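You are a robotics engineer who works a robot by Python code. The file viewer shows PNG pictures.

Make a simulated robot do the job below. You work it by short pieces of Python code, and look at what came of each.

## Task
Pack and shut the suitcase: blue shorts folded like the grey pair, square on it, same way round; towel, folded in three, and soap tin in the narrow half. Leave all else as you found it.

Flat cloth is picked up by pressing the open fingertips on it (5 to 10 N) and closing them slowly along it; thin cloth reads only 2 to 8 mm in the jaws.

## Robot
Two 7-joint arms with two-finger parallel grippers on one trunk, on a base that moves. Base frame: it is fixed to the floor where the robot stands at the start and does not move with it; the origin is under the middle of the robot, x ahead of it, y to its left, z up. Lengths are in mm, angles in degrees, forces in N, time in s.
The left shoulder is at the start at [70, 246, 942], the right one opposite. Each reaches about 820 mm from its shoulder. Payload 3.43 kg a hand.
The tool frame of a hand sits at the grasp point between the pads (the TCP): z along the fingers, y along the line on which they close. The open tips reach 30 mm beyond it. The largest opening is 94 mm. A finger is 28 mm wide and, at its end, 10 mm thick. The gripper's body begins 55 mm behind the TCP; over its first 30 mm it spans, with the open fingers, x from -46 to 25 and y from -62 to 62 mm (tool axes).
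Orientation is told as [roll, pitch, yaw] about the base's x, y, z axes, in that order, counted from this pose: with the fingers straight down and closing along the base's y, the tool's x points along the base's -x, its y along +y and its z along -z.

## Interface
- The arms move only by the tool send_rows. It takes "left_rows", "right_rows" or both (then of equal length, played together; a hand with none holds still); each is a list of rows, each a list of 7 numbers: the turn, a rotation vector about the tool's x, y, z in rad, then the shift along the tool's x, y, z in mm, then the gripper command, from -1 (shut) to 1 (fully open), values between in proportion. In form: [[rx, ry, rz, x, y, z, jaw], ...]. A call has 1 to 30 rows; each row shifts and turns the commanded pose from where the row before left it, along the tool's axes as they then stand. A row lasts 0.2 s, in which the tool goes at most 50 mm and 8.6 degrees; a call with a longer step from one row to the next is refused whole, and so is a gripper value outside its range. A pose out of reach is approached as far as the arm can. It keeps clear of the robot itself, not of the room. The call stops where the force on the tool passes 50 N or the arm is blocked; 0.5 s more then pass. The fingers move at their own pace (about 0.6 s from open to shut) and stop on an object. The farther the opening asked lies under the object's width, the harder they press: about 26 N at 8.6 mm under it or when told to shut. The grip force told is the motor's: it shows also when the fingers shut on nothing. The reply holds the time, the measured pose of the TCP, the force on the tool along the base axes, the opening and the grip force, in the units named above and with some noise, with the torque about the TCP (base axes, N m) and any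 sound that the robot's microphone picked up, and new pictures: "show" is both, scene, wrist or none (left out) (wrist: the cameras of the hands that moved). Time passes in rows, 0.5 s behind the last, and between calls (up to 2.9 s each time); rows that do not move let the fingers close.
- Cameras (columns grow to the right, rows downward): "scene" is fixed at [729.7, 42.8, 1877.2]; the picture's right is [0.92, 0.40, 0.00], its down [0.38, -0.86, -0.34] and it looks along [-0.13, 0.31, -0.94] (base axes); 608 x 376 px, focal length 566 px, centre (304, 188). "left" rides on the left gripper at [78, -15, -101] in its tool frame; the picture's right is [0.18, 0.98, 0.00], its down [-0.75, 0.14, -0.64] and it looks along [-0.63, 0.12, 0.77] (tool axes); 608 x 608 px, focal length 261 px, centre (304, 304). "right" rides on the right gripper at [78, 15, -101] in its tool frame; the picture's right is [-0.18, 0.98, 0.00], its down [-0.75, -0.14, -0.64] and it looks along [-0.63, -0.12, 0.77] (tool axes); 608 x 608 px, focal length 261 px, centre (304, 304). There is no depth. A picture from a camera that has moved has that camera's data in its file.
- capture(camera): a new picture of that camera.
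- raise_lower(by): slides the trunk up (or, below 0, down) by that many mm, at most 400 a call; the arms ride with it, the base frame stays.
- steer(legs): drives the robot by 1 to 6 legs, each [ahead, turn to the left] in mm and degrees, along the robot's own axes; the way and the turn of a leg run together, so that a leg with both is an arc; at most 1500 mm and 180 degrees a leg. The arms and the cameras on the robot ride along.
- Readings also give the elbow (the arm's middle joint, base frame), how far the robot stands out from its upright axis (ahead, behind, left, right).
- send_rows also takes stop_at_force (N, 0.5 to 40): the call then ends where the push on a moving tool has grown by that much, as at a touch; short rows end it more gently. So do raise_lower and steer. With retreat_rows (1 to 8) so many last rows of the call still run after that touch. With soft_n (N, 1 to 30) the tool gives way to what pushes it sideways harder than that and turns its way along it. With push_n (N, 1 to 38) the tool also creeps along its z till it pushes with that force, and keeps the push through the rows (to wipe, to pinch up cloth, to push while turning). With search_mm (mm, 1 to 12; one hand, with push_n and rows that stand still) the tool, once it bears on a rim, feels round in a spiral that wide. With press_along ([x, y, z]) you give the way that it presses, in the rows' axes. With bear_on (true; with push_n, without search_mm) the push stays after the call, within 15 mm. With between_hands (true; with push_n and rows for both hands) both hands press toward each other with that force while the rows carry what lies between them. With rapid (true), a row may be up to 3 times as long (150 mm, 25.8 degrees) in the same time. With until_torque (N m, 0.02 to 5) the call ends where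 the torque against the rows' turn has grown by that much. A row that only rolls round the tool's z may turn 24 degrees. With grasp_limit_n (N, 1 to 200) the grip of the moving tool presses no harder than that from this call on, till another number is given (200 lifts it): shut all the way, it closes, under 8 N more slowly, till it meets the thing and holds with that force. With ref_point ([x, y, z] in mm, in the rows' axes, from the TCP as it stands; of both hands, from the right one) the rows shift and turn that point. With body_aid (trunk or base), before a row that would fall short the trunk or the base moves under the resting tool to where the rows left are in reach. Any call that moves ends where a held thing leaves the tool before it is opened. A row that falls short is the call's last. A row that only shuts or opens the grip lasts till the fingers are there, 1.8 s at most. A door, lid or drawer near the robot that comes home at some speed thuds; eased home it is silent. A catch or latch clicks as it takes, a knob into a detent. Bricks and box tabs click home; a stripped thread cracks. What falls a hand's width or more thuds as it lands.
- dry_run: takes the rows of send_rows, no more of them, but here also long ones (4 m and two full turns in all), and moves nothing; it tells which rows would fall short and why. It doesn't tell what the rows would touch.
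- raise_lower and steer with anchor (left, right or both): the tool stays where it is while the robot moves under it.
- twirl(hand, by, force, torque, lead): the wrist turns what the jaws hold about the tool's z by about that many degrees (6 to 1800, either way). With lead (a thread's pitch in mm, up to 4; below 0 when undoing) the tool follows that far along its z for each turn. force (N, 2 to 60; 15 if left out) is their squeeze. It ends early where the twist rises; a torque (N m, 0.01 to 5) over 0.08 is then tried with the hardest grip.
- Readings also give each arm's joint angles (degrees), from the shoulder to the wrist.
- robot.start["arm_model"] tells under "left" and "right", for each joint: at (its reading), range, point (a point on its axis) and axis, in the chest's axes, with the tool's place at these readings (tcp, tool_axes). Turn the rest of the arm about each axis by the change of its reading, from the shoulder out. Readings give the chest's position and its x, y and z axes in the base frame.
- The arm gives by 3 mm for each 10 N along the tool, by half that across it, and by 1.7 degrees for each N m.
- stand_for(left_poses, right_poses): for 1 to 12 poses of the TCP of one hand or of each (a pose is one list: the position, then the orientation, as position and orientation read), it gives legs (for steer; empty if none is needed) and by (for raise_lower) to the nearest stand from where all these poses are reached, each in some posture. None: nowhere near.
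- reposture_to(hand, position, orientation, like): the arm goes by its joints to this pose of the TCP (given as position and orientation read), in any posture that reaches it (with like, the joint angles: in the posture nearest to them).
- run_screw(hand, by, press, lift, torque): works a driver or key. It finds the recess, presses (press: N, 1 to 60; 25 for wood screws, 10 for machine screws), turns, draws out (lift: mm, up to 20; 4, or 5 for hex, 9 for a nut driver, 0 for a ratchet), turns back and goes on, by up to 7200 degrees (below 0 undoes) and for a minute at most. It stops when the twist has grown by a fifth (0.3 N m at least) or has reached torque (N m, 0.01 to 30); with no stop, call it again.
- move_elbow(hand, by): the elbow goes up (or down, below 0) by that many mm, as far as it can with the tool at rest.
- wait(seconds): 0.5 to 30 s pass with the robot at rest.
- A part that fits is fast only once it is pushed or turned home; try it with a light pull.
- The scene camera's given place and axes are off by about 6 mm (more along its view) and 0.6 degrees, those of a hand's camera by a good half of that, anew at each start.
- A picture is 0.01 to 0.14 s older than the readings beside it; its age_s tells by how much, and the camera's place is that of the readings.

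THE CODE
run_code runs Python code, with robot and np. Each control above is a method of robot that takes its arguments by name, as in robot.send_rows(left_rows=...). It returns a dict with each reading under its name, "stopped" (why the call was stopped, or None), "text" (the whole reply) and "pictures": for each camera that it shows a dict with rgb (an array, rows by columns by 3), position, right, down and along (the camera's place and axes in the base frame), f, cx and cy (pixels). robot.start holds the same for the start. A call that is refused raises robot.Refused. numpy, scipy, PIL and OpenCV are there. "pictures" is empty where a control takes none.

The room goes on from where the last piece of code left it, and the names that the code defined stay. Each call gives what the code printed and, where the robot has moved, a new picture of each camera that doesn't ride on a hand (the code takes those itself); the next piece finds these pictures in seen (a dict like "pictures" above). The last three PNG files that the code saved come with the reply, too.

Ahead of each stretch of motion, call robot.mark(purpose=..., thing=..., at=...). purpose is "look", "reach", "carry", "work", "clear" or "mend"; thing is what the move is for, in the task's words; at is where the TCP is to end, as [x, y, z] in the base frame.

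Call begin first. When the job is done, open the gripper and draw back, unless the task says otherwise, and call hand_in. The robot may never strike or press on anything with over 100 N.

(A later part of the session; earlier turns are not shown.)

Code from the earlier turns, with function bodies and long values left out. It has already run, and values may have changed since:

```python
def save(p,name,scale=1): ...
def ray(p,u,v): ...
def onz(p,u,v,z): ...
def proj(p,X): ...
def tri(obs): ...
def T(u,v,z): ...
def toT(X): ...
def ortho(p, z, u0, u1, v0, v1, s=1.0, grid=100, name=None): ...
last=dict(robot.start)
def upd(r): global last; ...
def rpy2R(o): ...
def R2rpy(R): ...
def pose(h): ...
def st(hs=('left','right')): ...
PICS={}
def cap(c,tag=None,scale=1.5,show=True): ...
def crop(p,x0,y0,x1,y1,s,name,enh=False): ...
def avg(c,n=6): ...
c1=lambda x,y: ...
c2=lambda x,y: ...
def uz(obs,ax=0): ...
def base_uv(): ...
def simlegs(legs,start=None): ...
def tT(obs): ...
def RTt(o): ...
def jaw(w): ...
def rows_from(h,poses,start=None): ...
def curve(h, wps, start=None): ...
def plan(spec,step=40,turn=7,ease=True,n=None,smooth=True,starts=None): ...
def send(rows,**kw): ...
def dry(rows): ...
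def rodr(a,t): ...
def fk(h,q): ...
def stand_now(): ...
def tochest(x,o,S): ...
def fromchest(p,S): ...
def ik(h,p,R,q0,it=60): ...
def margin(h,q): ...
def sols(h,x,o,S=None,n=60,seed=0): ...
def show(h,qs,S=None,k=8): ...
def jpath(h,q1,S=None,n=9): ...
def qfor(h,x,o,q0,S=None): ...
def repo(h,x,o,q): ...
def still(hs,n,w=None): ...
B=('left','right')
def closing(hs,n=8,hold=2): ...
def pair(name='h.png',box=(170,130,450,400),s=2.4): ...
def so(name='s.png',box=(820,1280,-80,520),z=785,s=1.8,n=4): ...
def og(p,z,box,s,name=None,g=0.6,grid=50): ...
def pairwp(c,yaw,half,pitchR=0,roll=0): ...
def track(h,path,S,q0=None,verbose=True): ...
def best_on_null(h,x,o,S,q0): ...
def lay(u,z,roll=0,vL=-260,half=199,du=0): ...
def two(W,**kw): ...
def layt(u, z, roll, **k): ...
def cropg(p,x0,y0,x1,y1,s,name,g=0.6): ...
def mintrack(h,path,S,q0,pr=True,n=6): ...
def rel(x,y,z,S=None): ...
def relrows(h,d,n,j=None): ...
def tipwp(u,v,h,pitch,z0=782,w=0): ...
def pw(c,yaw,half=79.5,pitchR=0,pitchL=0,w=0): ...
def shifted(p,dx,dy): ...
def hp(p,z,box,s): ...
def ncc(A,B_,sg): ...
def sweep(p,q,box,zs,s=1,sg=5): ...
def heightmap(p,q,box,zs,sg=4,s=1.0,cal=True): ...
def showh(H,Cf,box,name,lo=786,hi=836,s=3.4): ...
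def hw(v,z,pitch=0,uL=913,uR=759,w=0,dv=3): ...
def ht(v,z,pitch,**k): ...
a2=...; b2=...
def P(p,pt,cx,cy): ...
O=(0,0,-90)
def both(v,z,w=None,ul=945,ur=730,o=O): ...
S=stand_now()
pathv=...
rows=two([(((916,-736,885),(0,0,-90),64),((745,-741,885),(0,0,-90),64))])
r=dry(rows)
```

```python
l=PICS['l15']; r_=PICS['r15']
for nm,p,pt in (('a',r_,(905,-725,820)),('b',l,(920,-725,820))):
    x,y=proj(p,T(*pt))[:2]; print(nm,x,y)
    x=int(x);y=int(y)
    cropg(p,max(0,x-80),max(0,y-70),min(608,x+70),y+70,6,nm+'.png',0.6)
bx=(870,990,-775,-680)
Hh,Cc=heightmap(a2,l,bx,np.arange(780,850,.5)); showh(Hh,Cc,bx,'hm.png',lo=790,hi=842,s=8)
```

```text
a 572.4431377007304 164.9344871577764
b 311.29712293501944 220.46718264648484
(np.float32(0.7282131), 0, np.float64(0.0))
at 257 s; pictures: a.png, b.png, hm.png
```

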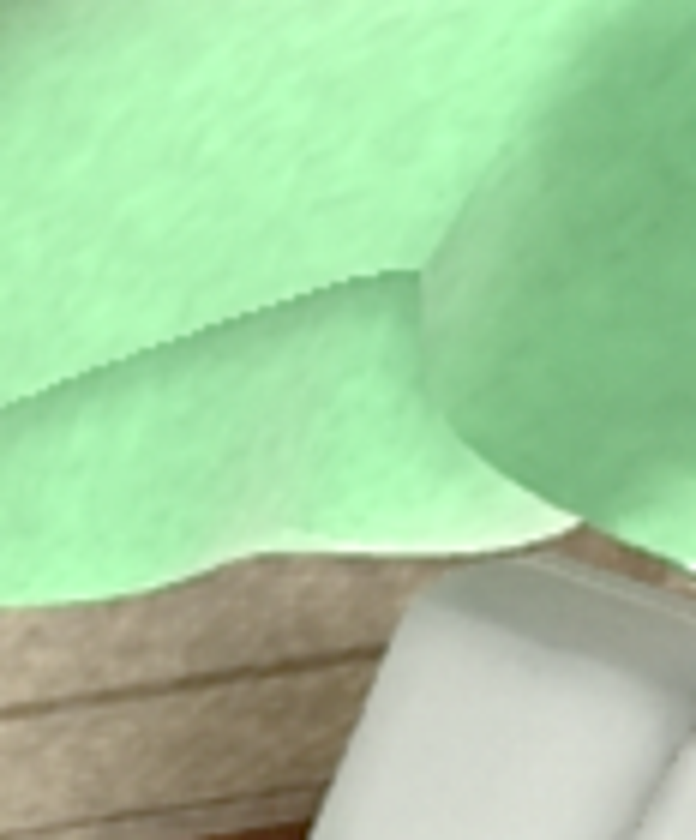

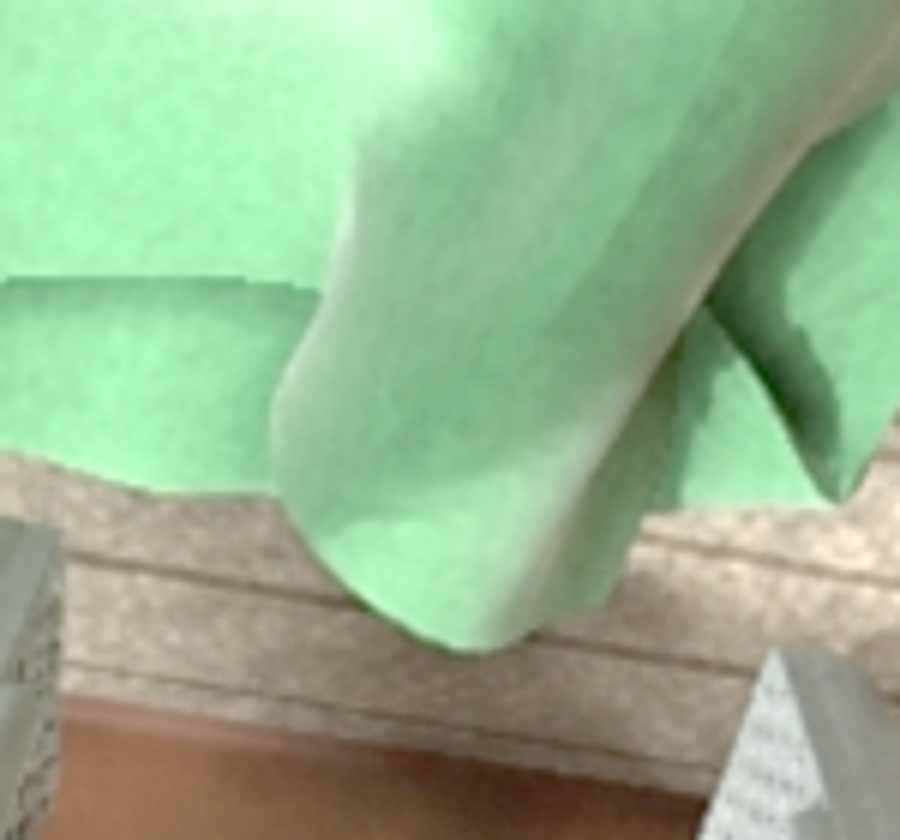

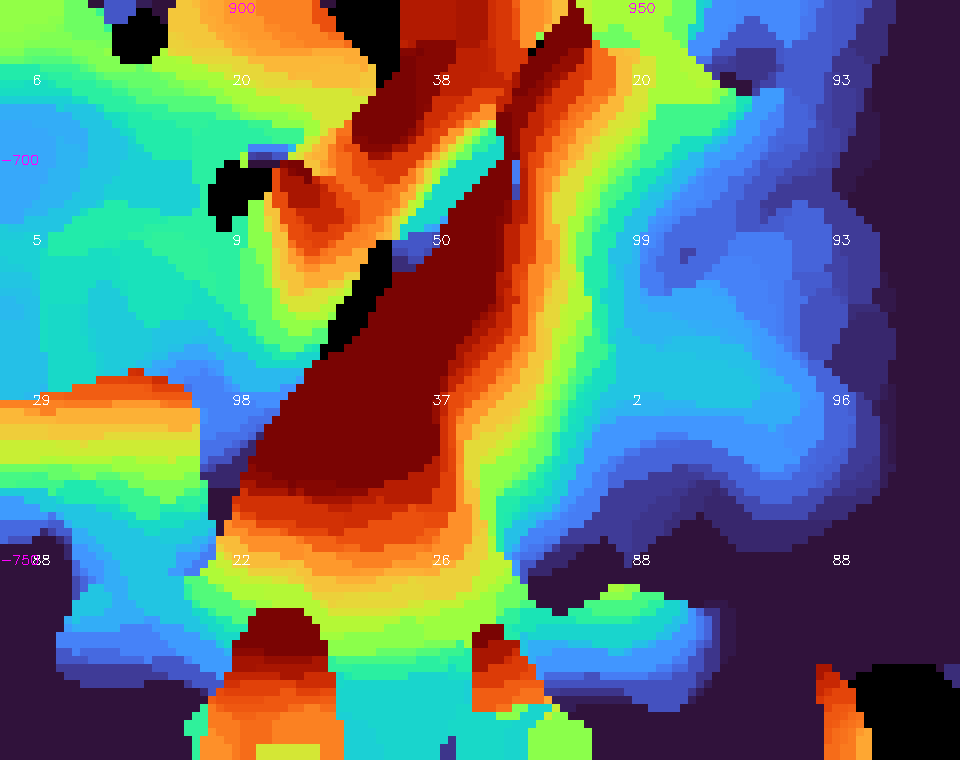

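```python
robot.mark(purpose='reach',thing='towel',at=T(746,-741,842).tolist())
rows=two([(((915,-734,851),(0,0,-90),58),((746,-741,842),(0,0,-90),58))],step=20)
r=dry(rows); print(r['text'][:100])
if 'short' not in r['text']:
    send(rows); st(B)
    robot.mark(purpose='mend',thing='towel',at=T(746,-741,842).tolist())
    send(closing(B,6,2)); st(B)
    PICS['l16']=avg('left',4); PICS['r16']=avg('right',4)
    pair('h.png',box=(130,100,490,420),s=1.9)
```

```text
4 rows: every row is in reach
every row is in reach
left joints allow a turn about the tool's z of: [180.0, -180.0]
right joints allow a turn about the tool's z of: [90.0, -310.0]
t 258.9 stopped None | base uv [ 407. -330.] hdg -45.4 chest z 1148.2
  left [ 915.6 -734.   851.5] rpyT [  0.1   0.  -90.3] F [0.1 0.2 0.5] w 57.7 g 0.1 elb [ 789. -448. 1164.] q [99, -9, 22, 37, -2, -75, -1]
  right [ 746.4 -740.9  841.4] rpyT [  0.    0.  -89.7] F [-0.6 -0.1 -0.9] w 57.7 g 0.0 elb [ 450. -785. 1183.] q [100, 13, 56, 80, -53, -72, 124]
left joints allow a turn about the tool's z of: [180.0, -180.0]
right joints allow a turn about the tool's z of: [90.0, -310.0]
t 261.9 stopped None | base uv [ 407. -330.] hdg -45.4 chest z 1148.2
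  left [ 915.3 -733.8  851.4] rpyT [  0.    0.  -90.4] F [-0.  -0.1  0.4] w 4.7 g 26.0 elb [ 789. -448. 1164.] q [99, -9, 22, 37, -2, -75, -1]
  right [ 746.2 -741.1  841.7] rpyT [ -0.1   0.  -89.7] F [-0.3 -0.1  0.4] w 8.1 g 20.5 elb [ 450. -784. 1184.] q [100, 13, 56, 80, -52, -72, 124]
at 262 s; pictures: scene, h.png
```

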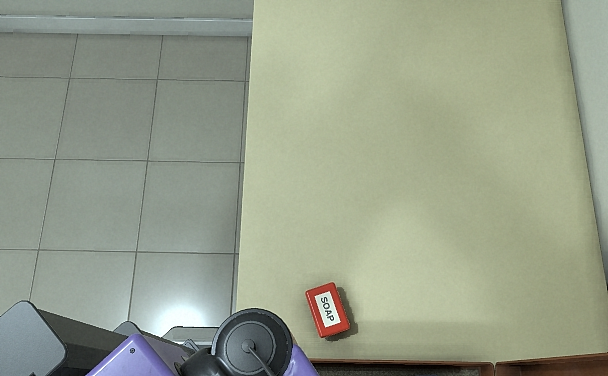

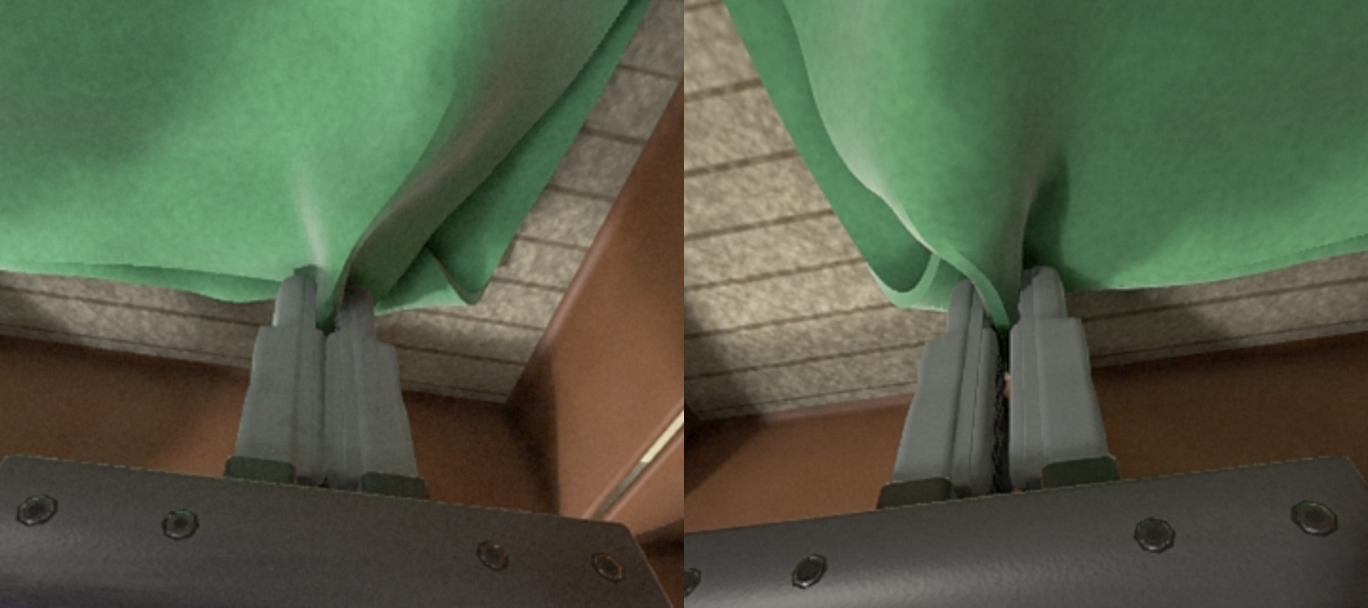

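```python
robot.mark(purpose='mend',thing='towel',at=T(738,-715,885).tolist())
rows=two([(((925,-708,893),(0,0,-90),None),((738,-715,885),(0,0,-90),None))],step=15)
r=dry(rows); print(r['text'][:100])
send(rows); st(B)
PICS['l17']=avg('left',4); PICS['r17']=avg('right',4)
pair('h.png',box=(100,60,520,420),s=1.7)
```

```text
5 rows: every row is in reach
every row is in reach
left joints allow a turn about the tool's z of: [190.0, -190.0]
right joints allow a turn about the tool's z of: [80.0, -320.0]
t 263.3 stopped None | base uv [ 407. -330.] hdg -45.4 chest z 1147.5
  left [ 921.2 -708.6  891.9] rpyT [ -0.7  -0.1 -90.1] F [-9.8 -0.6 -0.8] w 4.7 g 26.3 elb [ 803. -427. 1221.] q [110, -4, 23, 52, -2, -72, -2]
  right [ 740.7 -714.8  886.3] rpyT [  0.8   0.1 -90.5] F [9.6 0.6 0.1] w 8.4 g 21.6 elb [ 440. -784. 1216.] q [107, 15, 57, 88, -50, -74, 130]
at 263 s; pictures: scene, h.png
```

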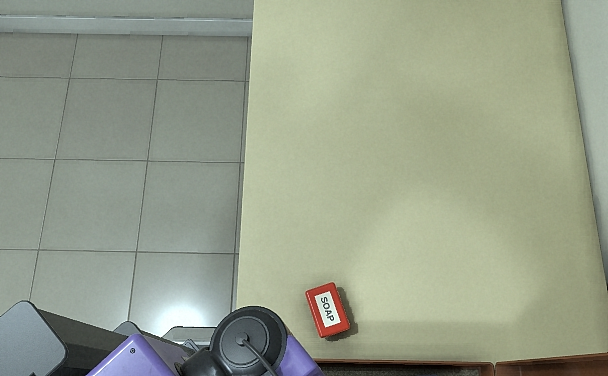

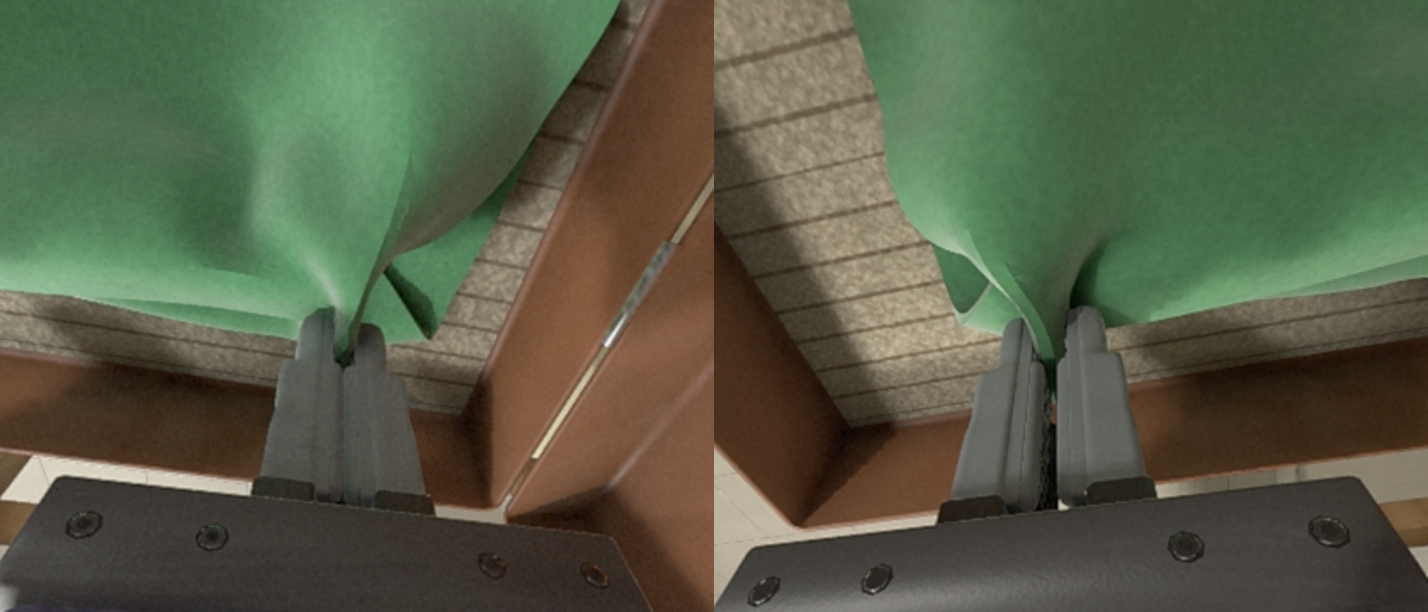

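```python
l6,l7,r6,r7=PICS['l16'],PICS['l17'],PICS['r16'],PICS['r17']
def px(p,x,y,box,s,off=0): return (p,box[0]+(x-off)/s,box[1]+y/s,1)
A=px(l6,478,303,(130,100),1.9); Bq=px(l7,432,340,(100,60),1.7)
print('far',np.round(toT(onz(A[0],A[1],A[2],798))),np.round(toT(onz(Bq[0],Bq[1],Bq[2],798))))
A=px(r6,890,300,(130,100),1.9,684); Bq=px(r7,958,322,(100,60),1.7,714)
print('near',np.round(toT(onz(A[0],A[1],A[2],798))),np.round(toT(onz(Bq[0],Bq[1],Bq[2],798))))
cropg(r7,200,150,420,310,5,'a.png',0.6)
cropg(l7,120,150,400,310,4,'b.png',0.6)
save(r7,'r.png',2) if False else None
```

```text
far [ 970. -737.  798.] [ 969. -737.  798.]
near [ 705. -736.  798.] [ 690. -725.  798.]
at 263 s; pictures: a.png, b.png
```

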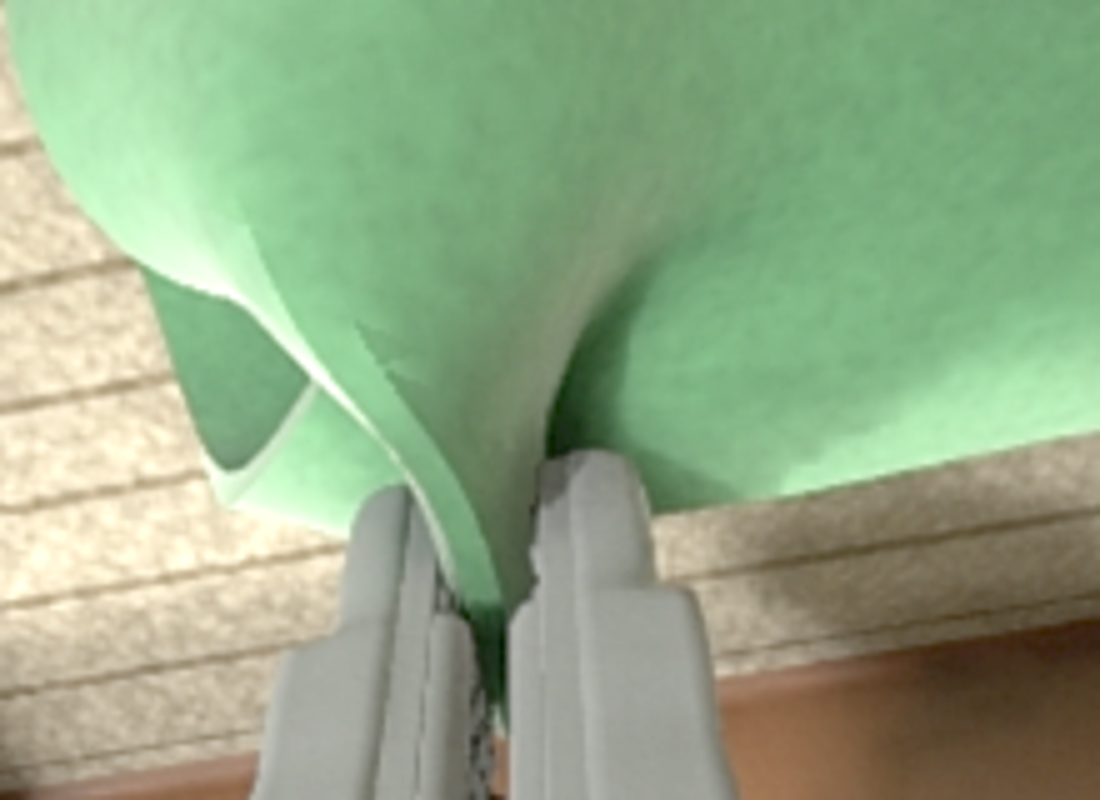

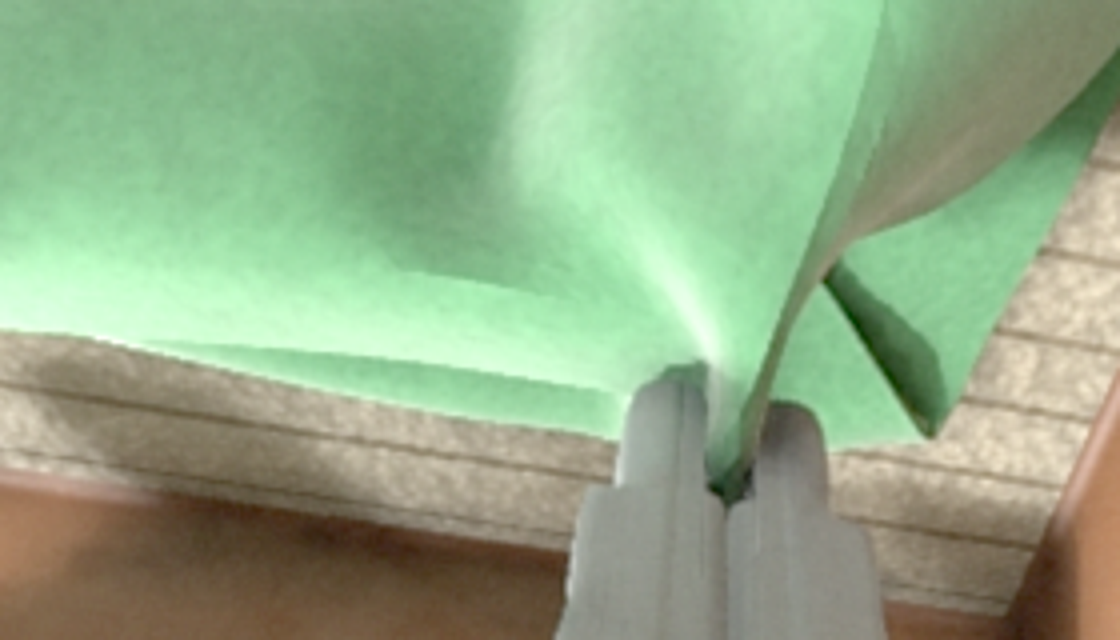

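```python
robot.mark(purpose='mend',thing='towel',at=T(747,-745,856).tolist())
rows=two([(((912,-728,866),(0,0,-90),None),((747,-741,842),(0,0,-90),None))],step=15)
send(rows); st(B)
send(still(('right',),2,17)); st(('right',))
rows=plan({'right':[((747,-745,856),(0,0,-90),None)]},step=8)
send(rows); st(('right',))
PICS['r18']=avg('right',4); cropg(PICS['r18'],200,150,420,310,4,'a.png',0.6)
```

```text
left joints allow a turn about the tool's z of: [190.0, -180.0]
right joints allow a turn about the tool's z of: [90.0, -310.0]
t 265.0 stopped None | base uv [ 407. -330.] hdg -45.4 chest z 1146.8
  left [ 914.7 -727.4  866.8] rpyT [  0.6  -0.1 -90. ] F [-2.9  0.  -0.8] w 4.7 g 26.2 elb [ 793. -442. 1188.] q [104, -8, 22, 44, -2, -73, 0]
  right [ 744.4 -740.5  842.3] rpyT [ -0.1  -0.2 -89.7] F [2.6 0.5 1.8] w 7.8 g 20.7 elb [ 449. -784. 1185.] q [101, 14, 56, 81, -52, -72, 124]
right joints allow a turn about the tool's z of: [90.0, -310.0]
t 265.5 stopped None | base uv [ 407. -330.] hdg -45.4 chest z 1146.7
  right [ 743.7 -740.7  841. ] rpyT [ -0.6  -0.1 -89.7] F [ 0.5 -0.   0.1] w 17.1 g 0.0 elb [ 450. -784. 1184.] q [101, 13, 56, 80, -52, -73, 124]
right joints allow a turn about the tool's z of: [90.0, -310.0]
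t 266.6 stopped None | base uv [ 407. -330.] hdg -45.4 chest z 1146.8
  right [ 747.5 -745.8  855.7] rpyT [ -0.1  -0.2 -89.7] F [-0.2 -0.4 -0.4] w 17.1 g 0.4 elb [ 448. -784. 1192.] q [102, 14, 56, 80, -50, -74, 123]
at 267 s; pictures: scene, a.png
```

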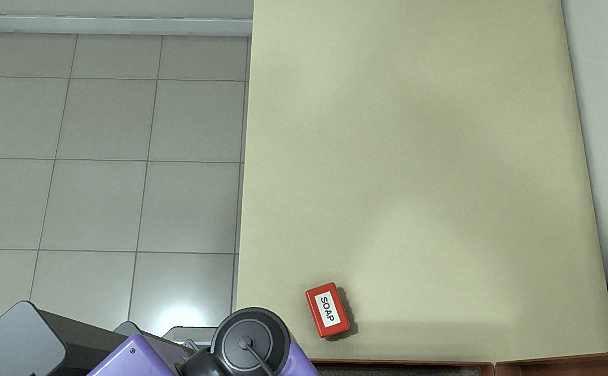

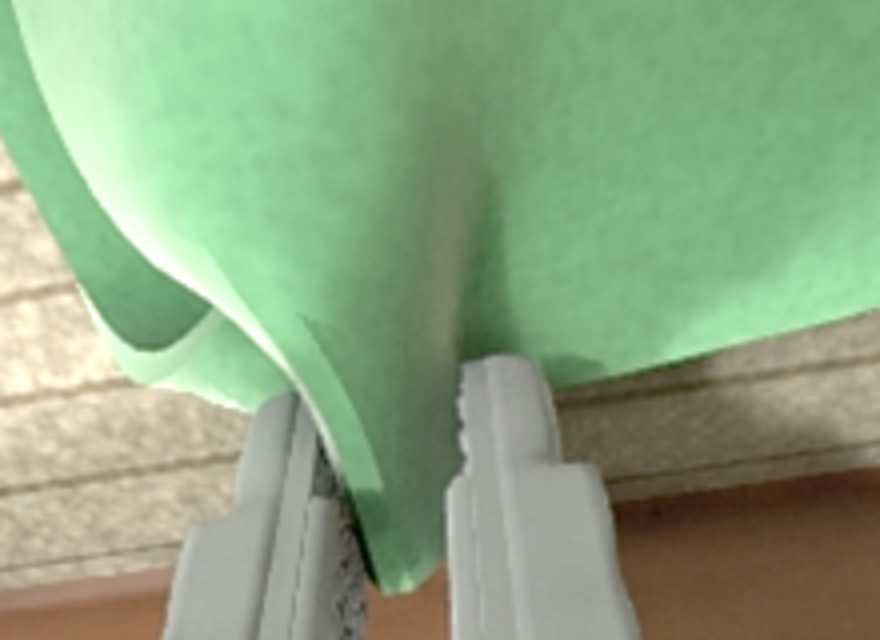

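```python
print(np.round(toT(onz(PICS['r18'],235,245,798))))
send(closing(('right',),2,2)); st(B)
PICS['r19']=avg('right',4); cropg(PICS['r19'],200,150,420,310,4,'a.png',0.6)
```

```text
[ 702. -739.  798.]
right joints allow a turn about the tool's z of: [90.0, -310.0]
t 267.7 stopped None | base uv [ 407. -330.] hdg -45.4 chest z 1146.8
  left [ 915.8 -727.1  867. ] rpyT [  0.8   0.  -90. ] F [-0.7  0.1 -0.4] w 4.7 g 25.6 elb [ 793. -442. 1189.] q [104, -8, 22, 44, -2, -73, 0]
  right [ 747.9 -745.1  855.4] rpyT [ -0.2  -0.1 -89.7] F [ 0.3 -0.3 -0.5] w 7.4 g 20.6 elb [ 448. -783. 1192.] q [102, 14, 56, 80, -50, -74, 123]
at 268 s; pictures: scene, a.png
```

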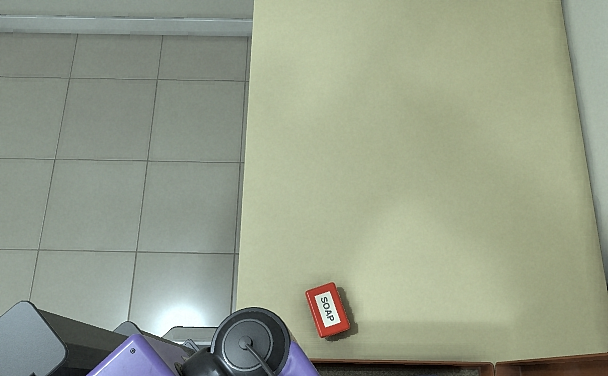

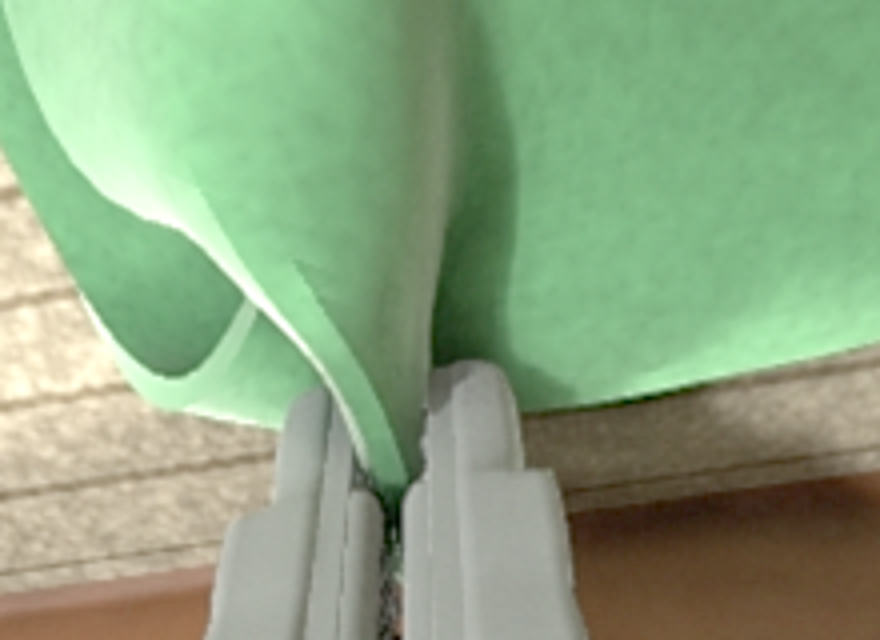

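```python
send(still(('right',),3,38)); st(('right',))
PICS['r20']=avg('right',6); cropg(PICS['r20'],200,150,420,330,4,'a.png',0.6)
PICS['l20']=avg('left',6); cropg(PICS['l20'],0,100,300,330,3.4,'b.png',0.6)
```

```text
right joints allow a turn about the tool's z of: [90.0, -310.0]
t 268.7 stopped None | base uv [ 407. -330.] hdg -45.4 chest z 1146.8
  right [ 747.4 -745.2  855.7] rpyT [ -0.2  -0.1 -89.7] F [ 0.1 -0.1 -0.5] w 37.5 g 0.0 elb [ 448. -784. 1192.] q [102, 14, 56, 80, -50, -74, 123]
at 269 s; pictures: scene, a.png, b.png
```

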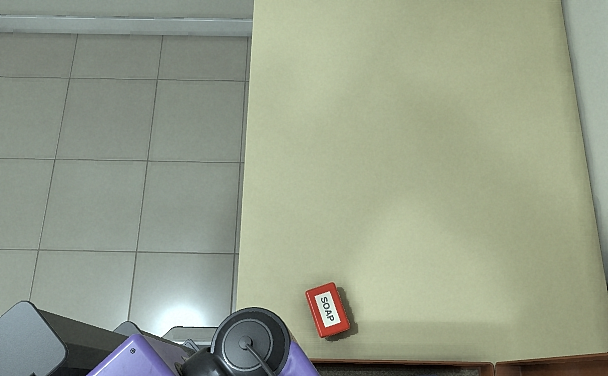

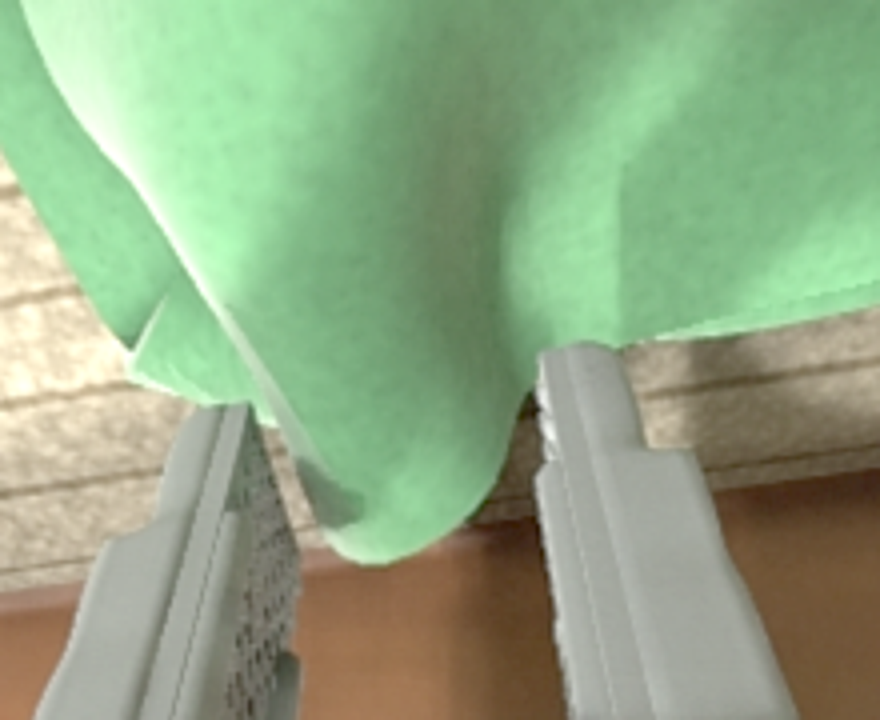

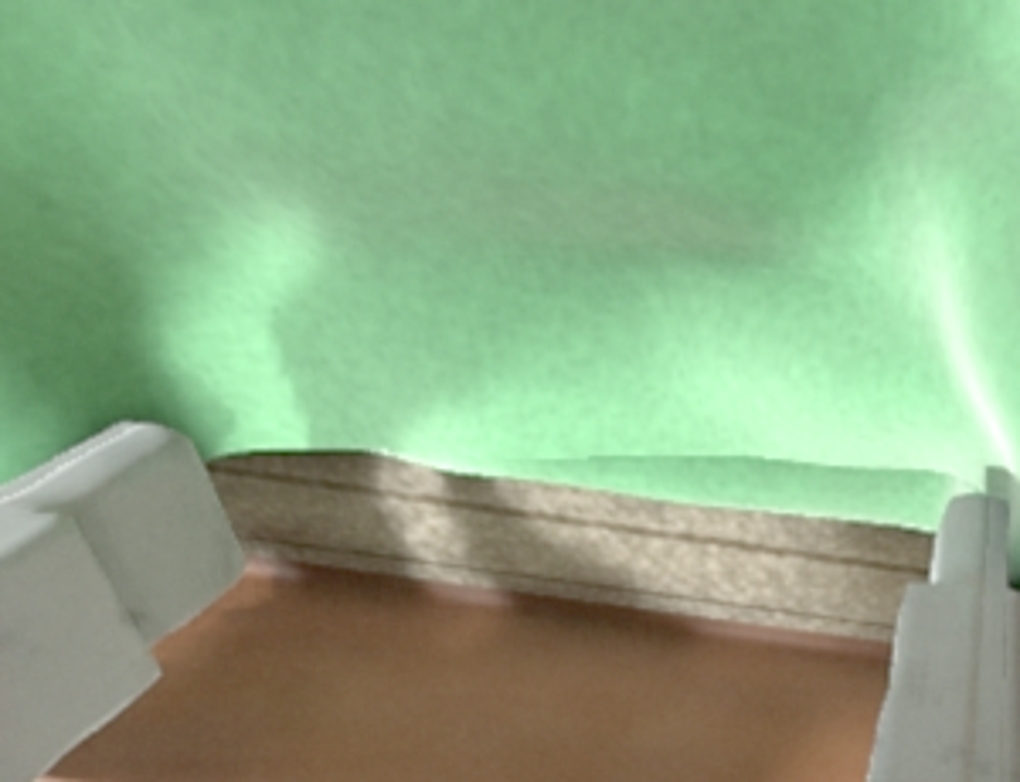

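```python
send(plan({'right':[((746,-752,856),(0,0,-90),None)]},step=8)); st(('right',))
PICS['r21']=avg('right',6); cropg(PICS['r21'],200,150,420,330,4,'a.png',0.6)
def tip(p):
    im=p['rgb'].astype(float); g=(im[...,1]>1.35*im[...,0])&(im[...,1]>1.2*im[...,2])
    gs=(im[...,1]-im[...,0])
    sub=g[230:320,280:325]; ys=np.where(sub.any(1))[0].max(); xs=np.where(sub[ys])[0].mean()
    x=int(round(280+xs)); col=gs[230+ys-4:230+ys+5,x-1:x+2].mean(1)
    f=(col-col[-1])/(col[0]-col[-1]); return 280+xs,230+ys-4+np.clip(f,0,1).sum()-.5
t0=tip(PICS['r20']); t1=tip(PICS['r21']); print(t0,t1)
print(tT([(PICS['r20'],t0[0],t0[1],1),(PICS['r21'],t1[0],t1[1],1)]))
```

```text
right joints allow a turn about the tool's z of: [90.0, -310.0]
t 269.5 stopped None | base uv [ 407. -330.] hdg -45.4 chest z 1146.8
  right [ 745.9 -752.2  856.4] rpyT [  0.3  -0.1 -90.2] F [-0.3  0.4 -0.8] w 37.5 g 0.1 elb [ 444. -786. 1193.] q [102, 14, 56, 80, -50, -73, 123]
(np.float64(295.0), np.float64(290.4270833333333)) (np.float64(294.5), np.float64(279.4657142857143))
([740.6, -752.1, 838.9], [np.float64(0.4), np.float64(0.4)])
at 270 s; pictures: scene, a.png
```

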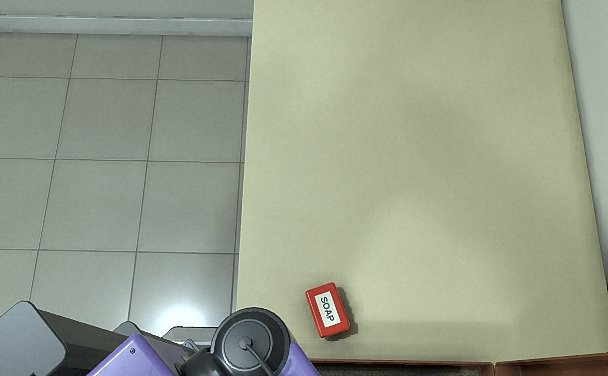

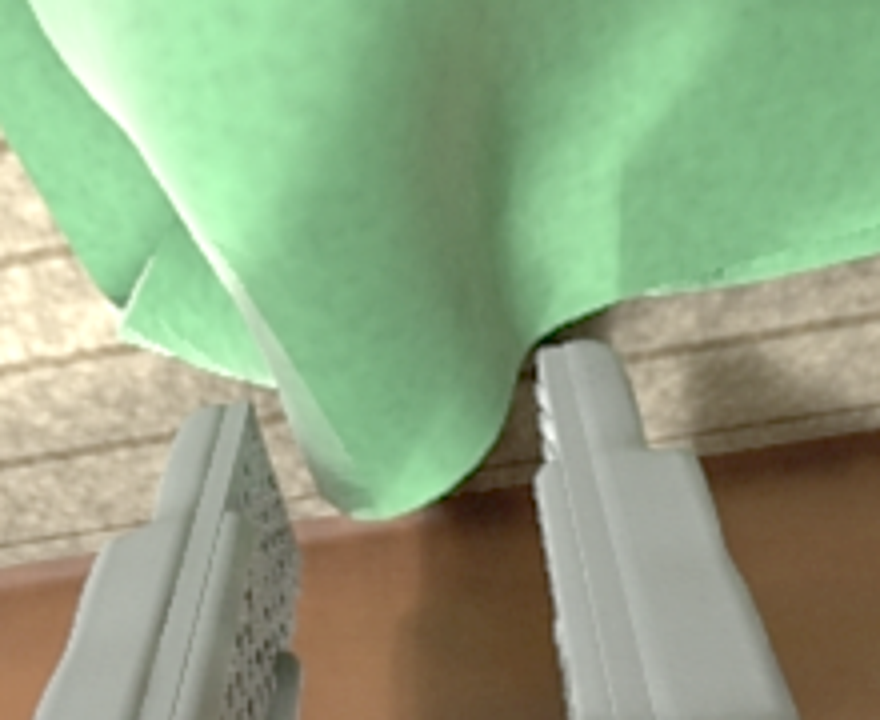

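```python
send(closing(('right',),4,2)); st(B)
PICS['r22']=avg('right',4); cropg(PICS['r22'],200,150,420,330,4,'a.png',0.6)
```

```text
right joints allow a turn about the tool's z of: [90.0, -310.0]
t 271.7 stopped None | base uv [ 407. -330.] hdg -45.4 chest z 1146.8
  left [ 915.8 -727.1  867. ] rpyT [  0.8   0.  -90. ] F [-0.1  0.2 -0.2] w 4.7 g 25.6 elb [ 793. -442. 1189.] q [104, -8, 22, 44, -2, -73, 0]
  right [ 746.2 -752.1  856.4] rpyT [  0.3   0.  -90.3] F [-0.   0.2 -1.1] w 3.7 g 25.9 elb [ 445. -786. 1193.] q [102, 14, 56, 80, -50, -73, 122]
at 272 s; pictures: scene, a.png
```

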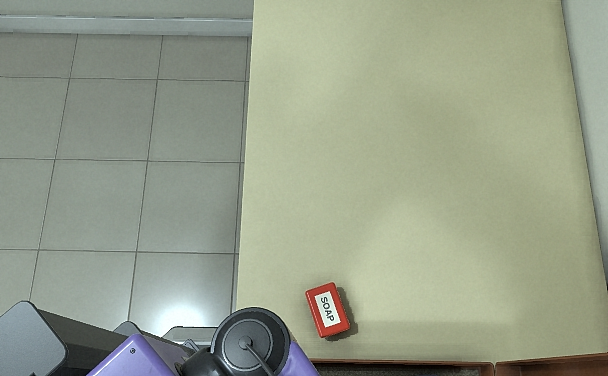

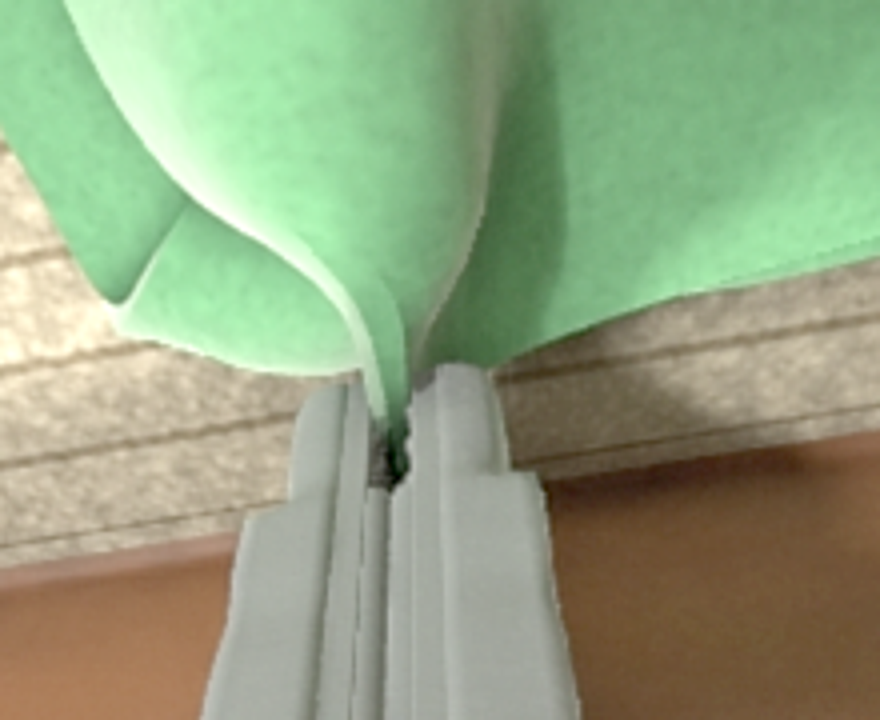

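```python
robot.mark(purpose='mend',thing='towel',at=T(742,-575,950).tolist())
W=[(((920,-690,915),(0,-4,-90),None),((743,-705,912),(0,-4,-90),None)),
   (((922,-630,945),(0,-8,-90),None),((742,-640,948),(0,-8,-90),None)),
   (((922,-572,948),(0,-12,-90),None),((742,-575,952),(0,-12,-90),None))]
rows=two(W,step=25)
r=dry(rows); print(r['text'][:100])
if 'short' not in r['text']:
    send(rows); st(B)
    PICS['l23']=avg('left',6); PICS['r23']=avg('right',6)
    pair('h.png',box=(40,60,570,420),s=1.4)
```

```text
10 rows: every row is in reach
every row is in reach
left joints allow a turn about the tool's z of: [200.0, -190.0]
right joints allow a turn about the tool's z of: [30.0, -360.0]
t 274.4 stopped None | base uv [ 407. -330.] hdg -45.4 chest z 1146.7
  left [ 922.  -572.8  948.5] rpyT [ -0.1 -11.8 -90. ] F [0.  0.5 0. ] w 4.7 g 26.0 elb [ 825. -290. 1345.] q [141, 17, 16, 102, -16, -42, -12]
  right [ 741.4 -575.5  951.5] rpyT [  0.1 -11.7 -90. ] F [-0.3 -0.9 -0.5] w 3.7 g 26.2 elb [ 488. -696. 1289.] q [122, -4, 61, 96, -44, -80, 154]
at 275 s; pictures: scene, h.png
```

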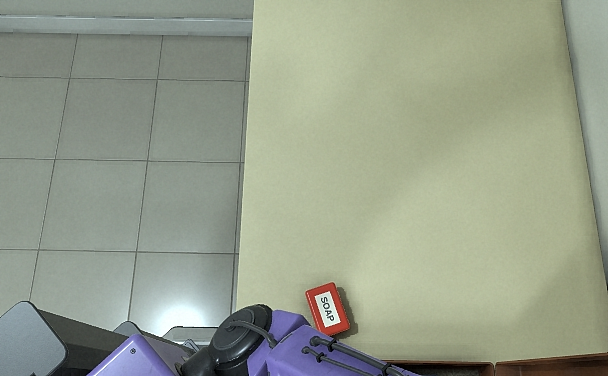

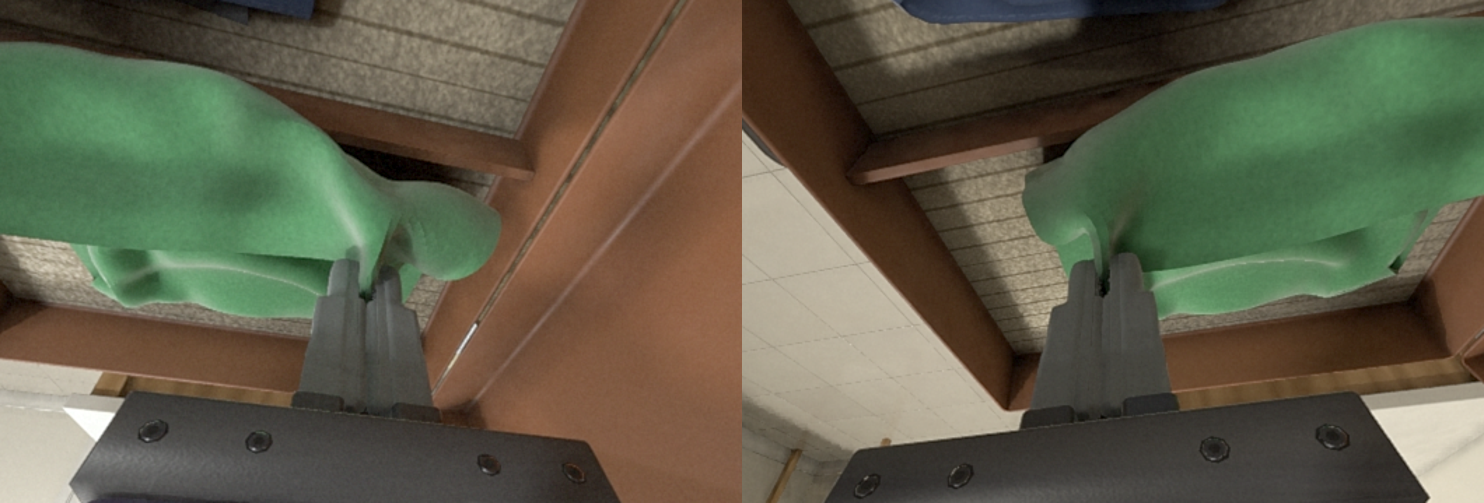

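```python
cropg(PICS['l23'],60,190,380,310,4.4,'a.png',0.6)
cropg(PICS['r23'],250,170,570,310,4.4,'b.png',0.6)
```

```text
at 275 s; pictures: a.png, b.png
```

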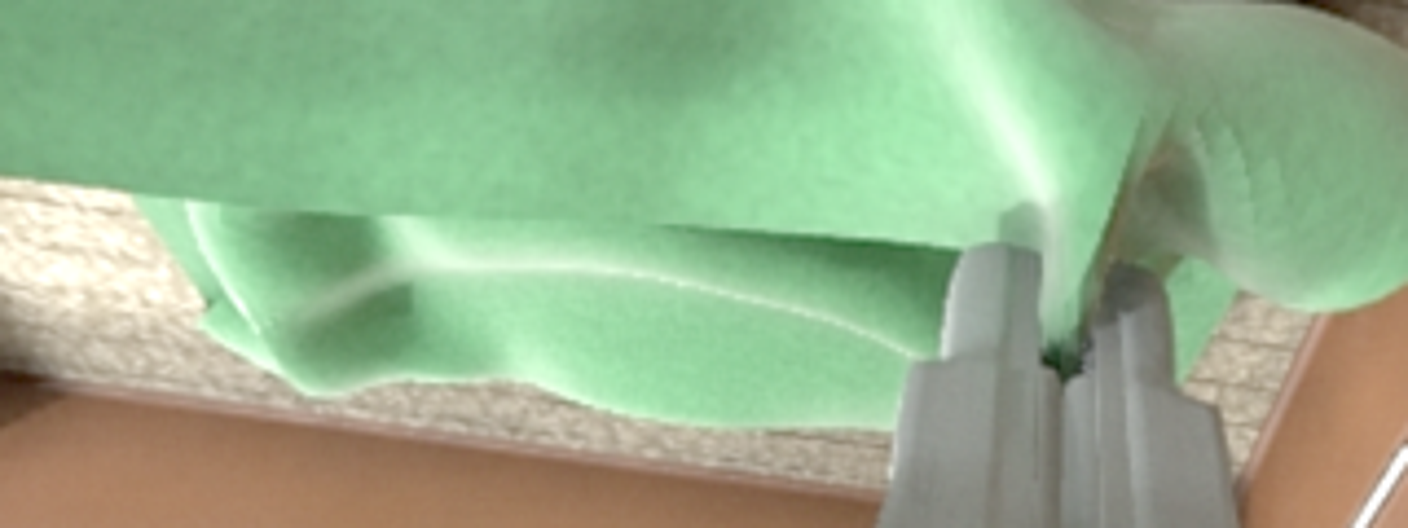

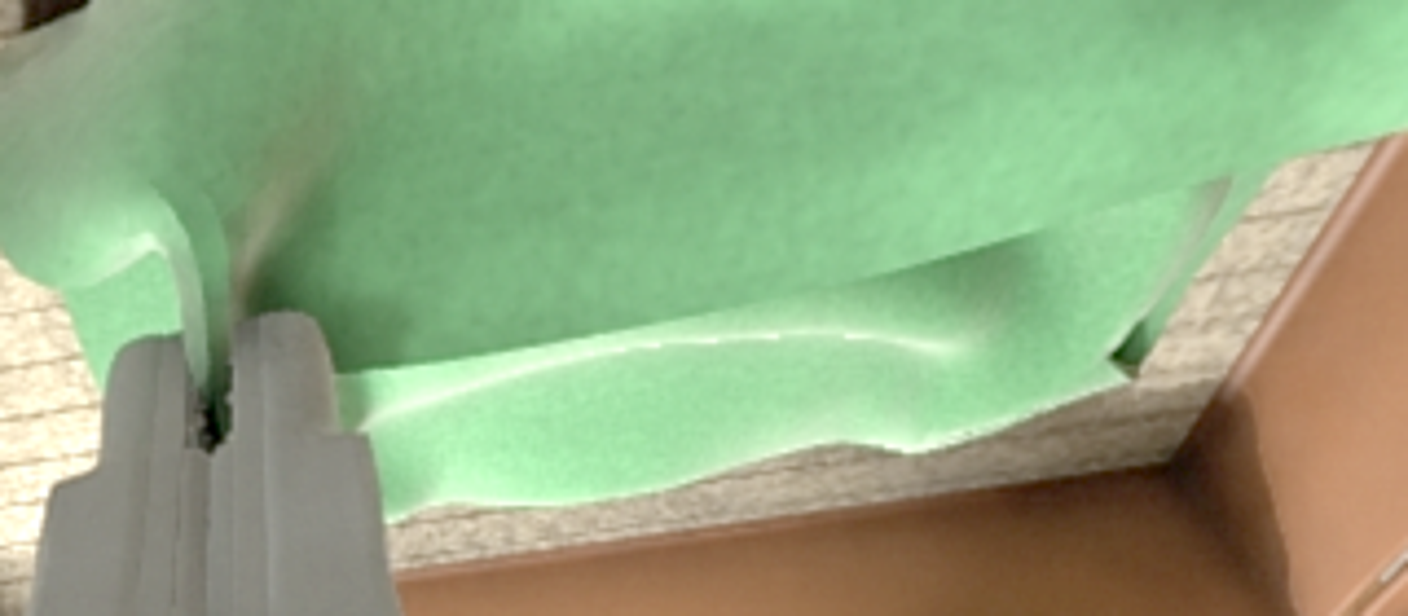

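```python
robot.mark(purpose='mend',thing='towel',at=T(742,-522,942).tolist())
W=[(((922,-520,938),(0,0,-90),None),((742,-522,942),(0,0,-90),None))]
rows=two(W,step=20)
r=dry(rows); print(r['text'][:100])
if 'short' not in r['text']:
    send(rows); st(B)
    PICS['l24']=avg('left',8); PICS['r24']=avg('right',8)
    cropg(PICS['l24'],40,150,400,350,3.9,'a.png',0.6)
    cropg(PICS['r24'],230,130,590,350,3.9,'b.png',0.6)
```

```text
4 rows: every row is in reach
every row is in reach
left joints allow a turn about the tool's z of: [200.0, -150.0]
right joints allow a turn about the tool's z of: [40.0, -360.0]
t 275.9 stopped None | base uv [ 407. -330.] hdg -45.4 chest z 1147.2
  left [ 921.7 -519.9  938.4] rpyT [ -0.   -0.2 -89.9] F [-0.4 -0.3 -0.2] w 4.7 g 26.2 elb [ 813. -295. 1354.] q [143, 14, 12, 105, -15, -50, -9]
  right [ 742.1 -521.6  942.4] rpyT [ -0.2  -0.5 -90. ] F [ 0.1 -0.3 -0.9] w 3.7 g 26.6 elb [ 496. -703. 1268.] q [117, -4, 65, 96, -41, -76, 153]
at 276 s; pictures: scene, a.png, b.png
```

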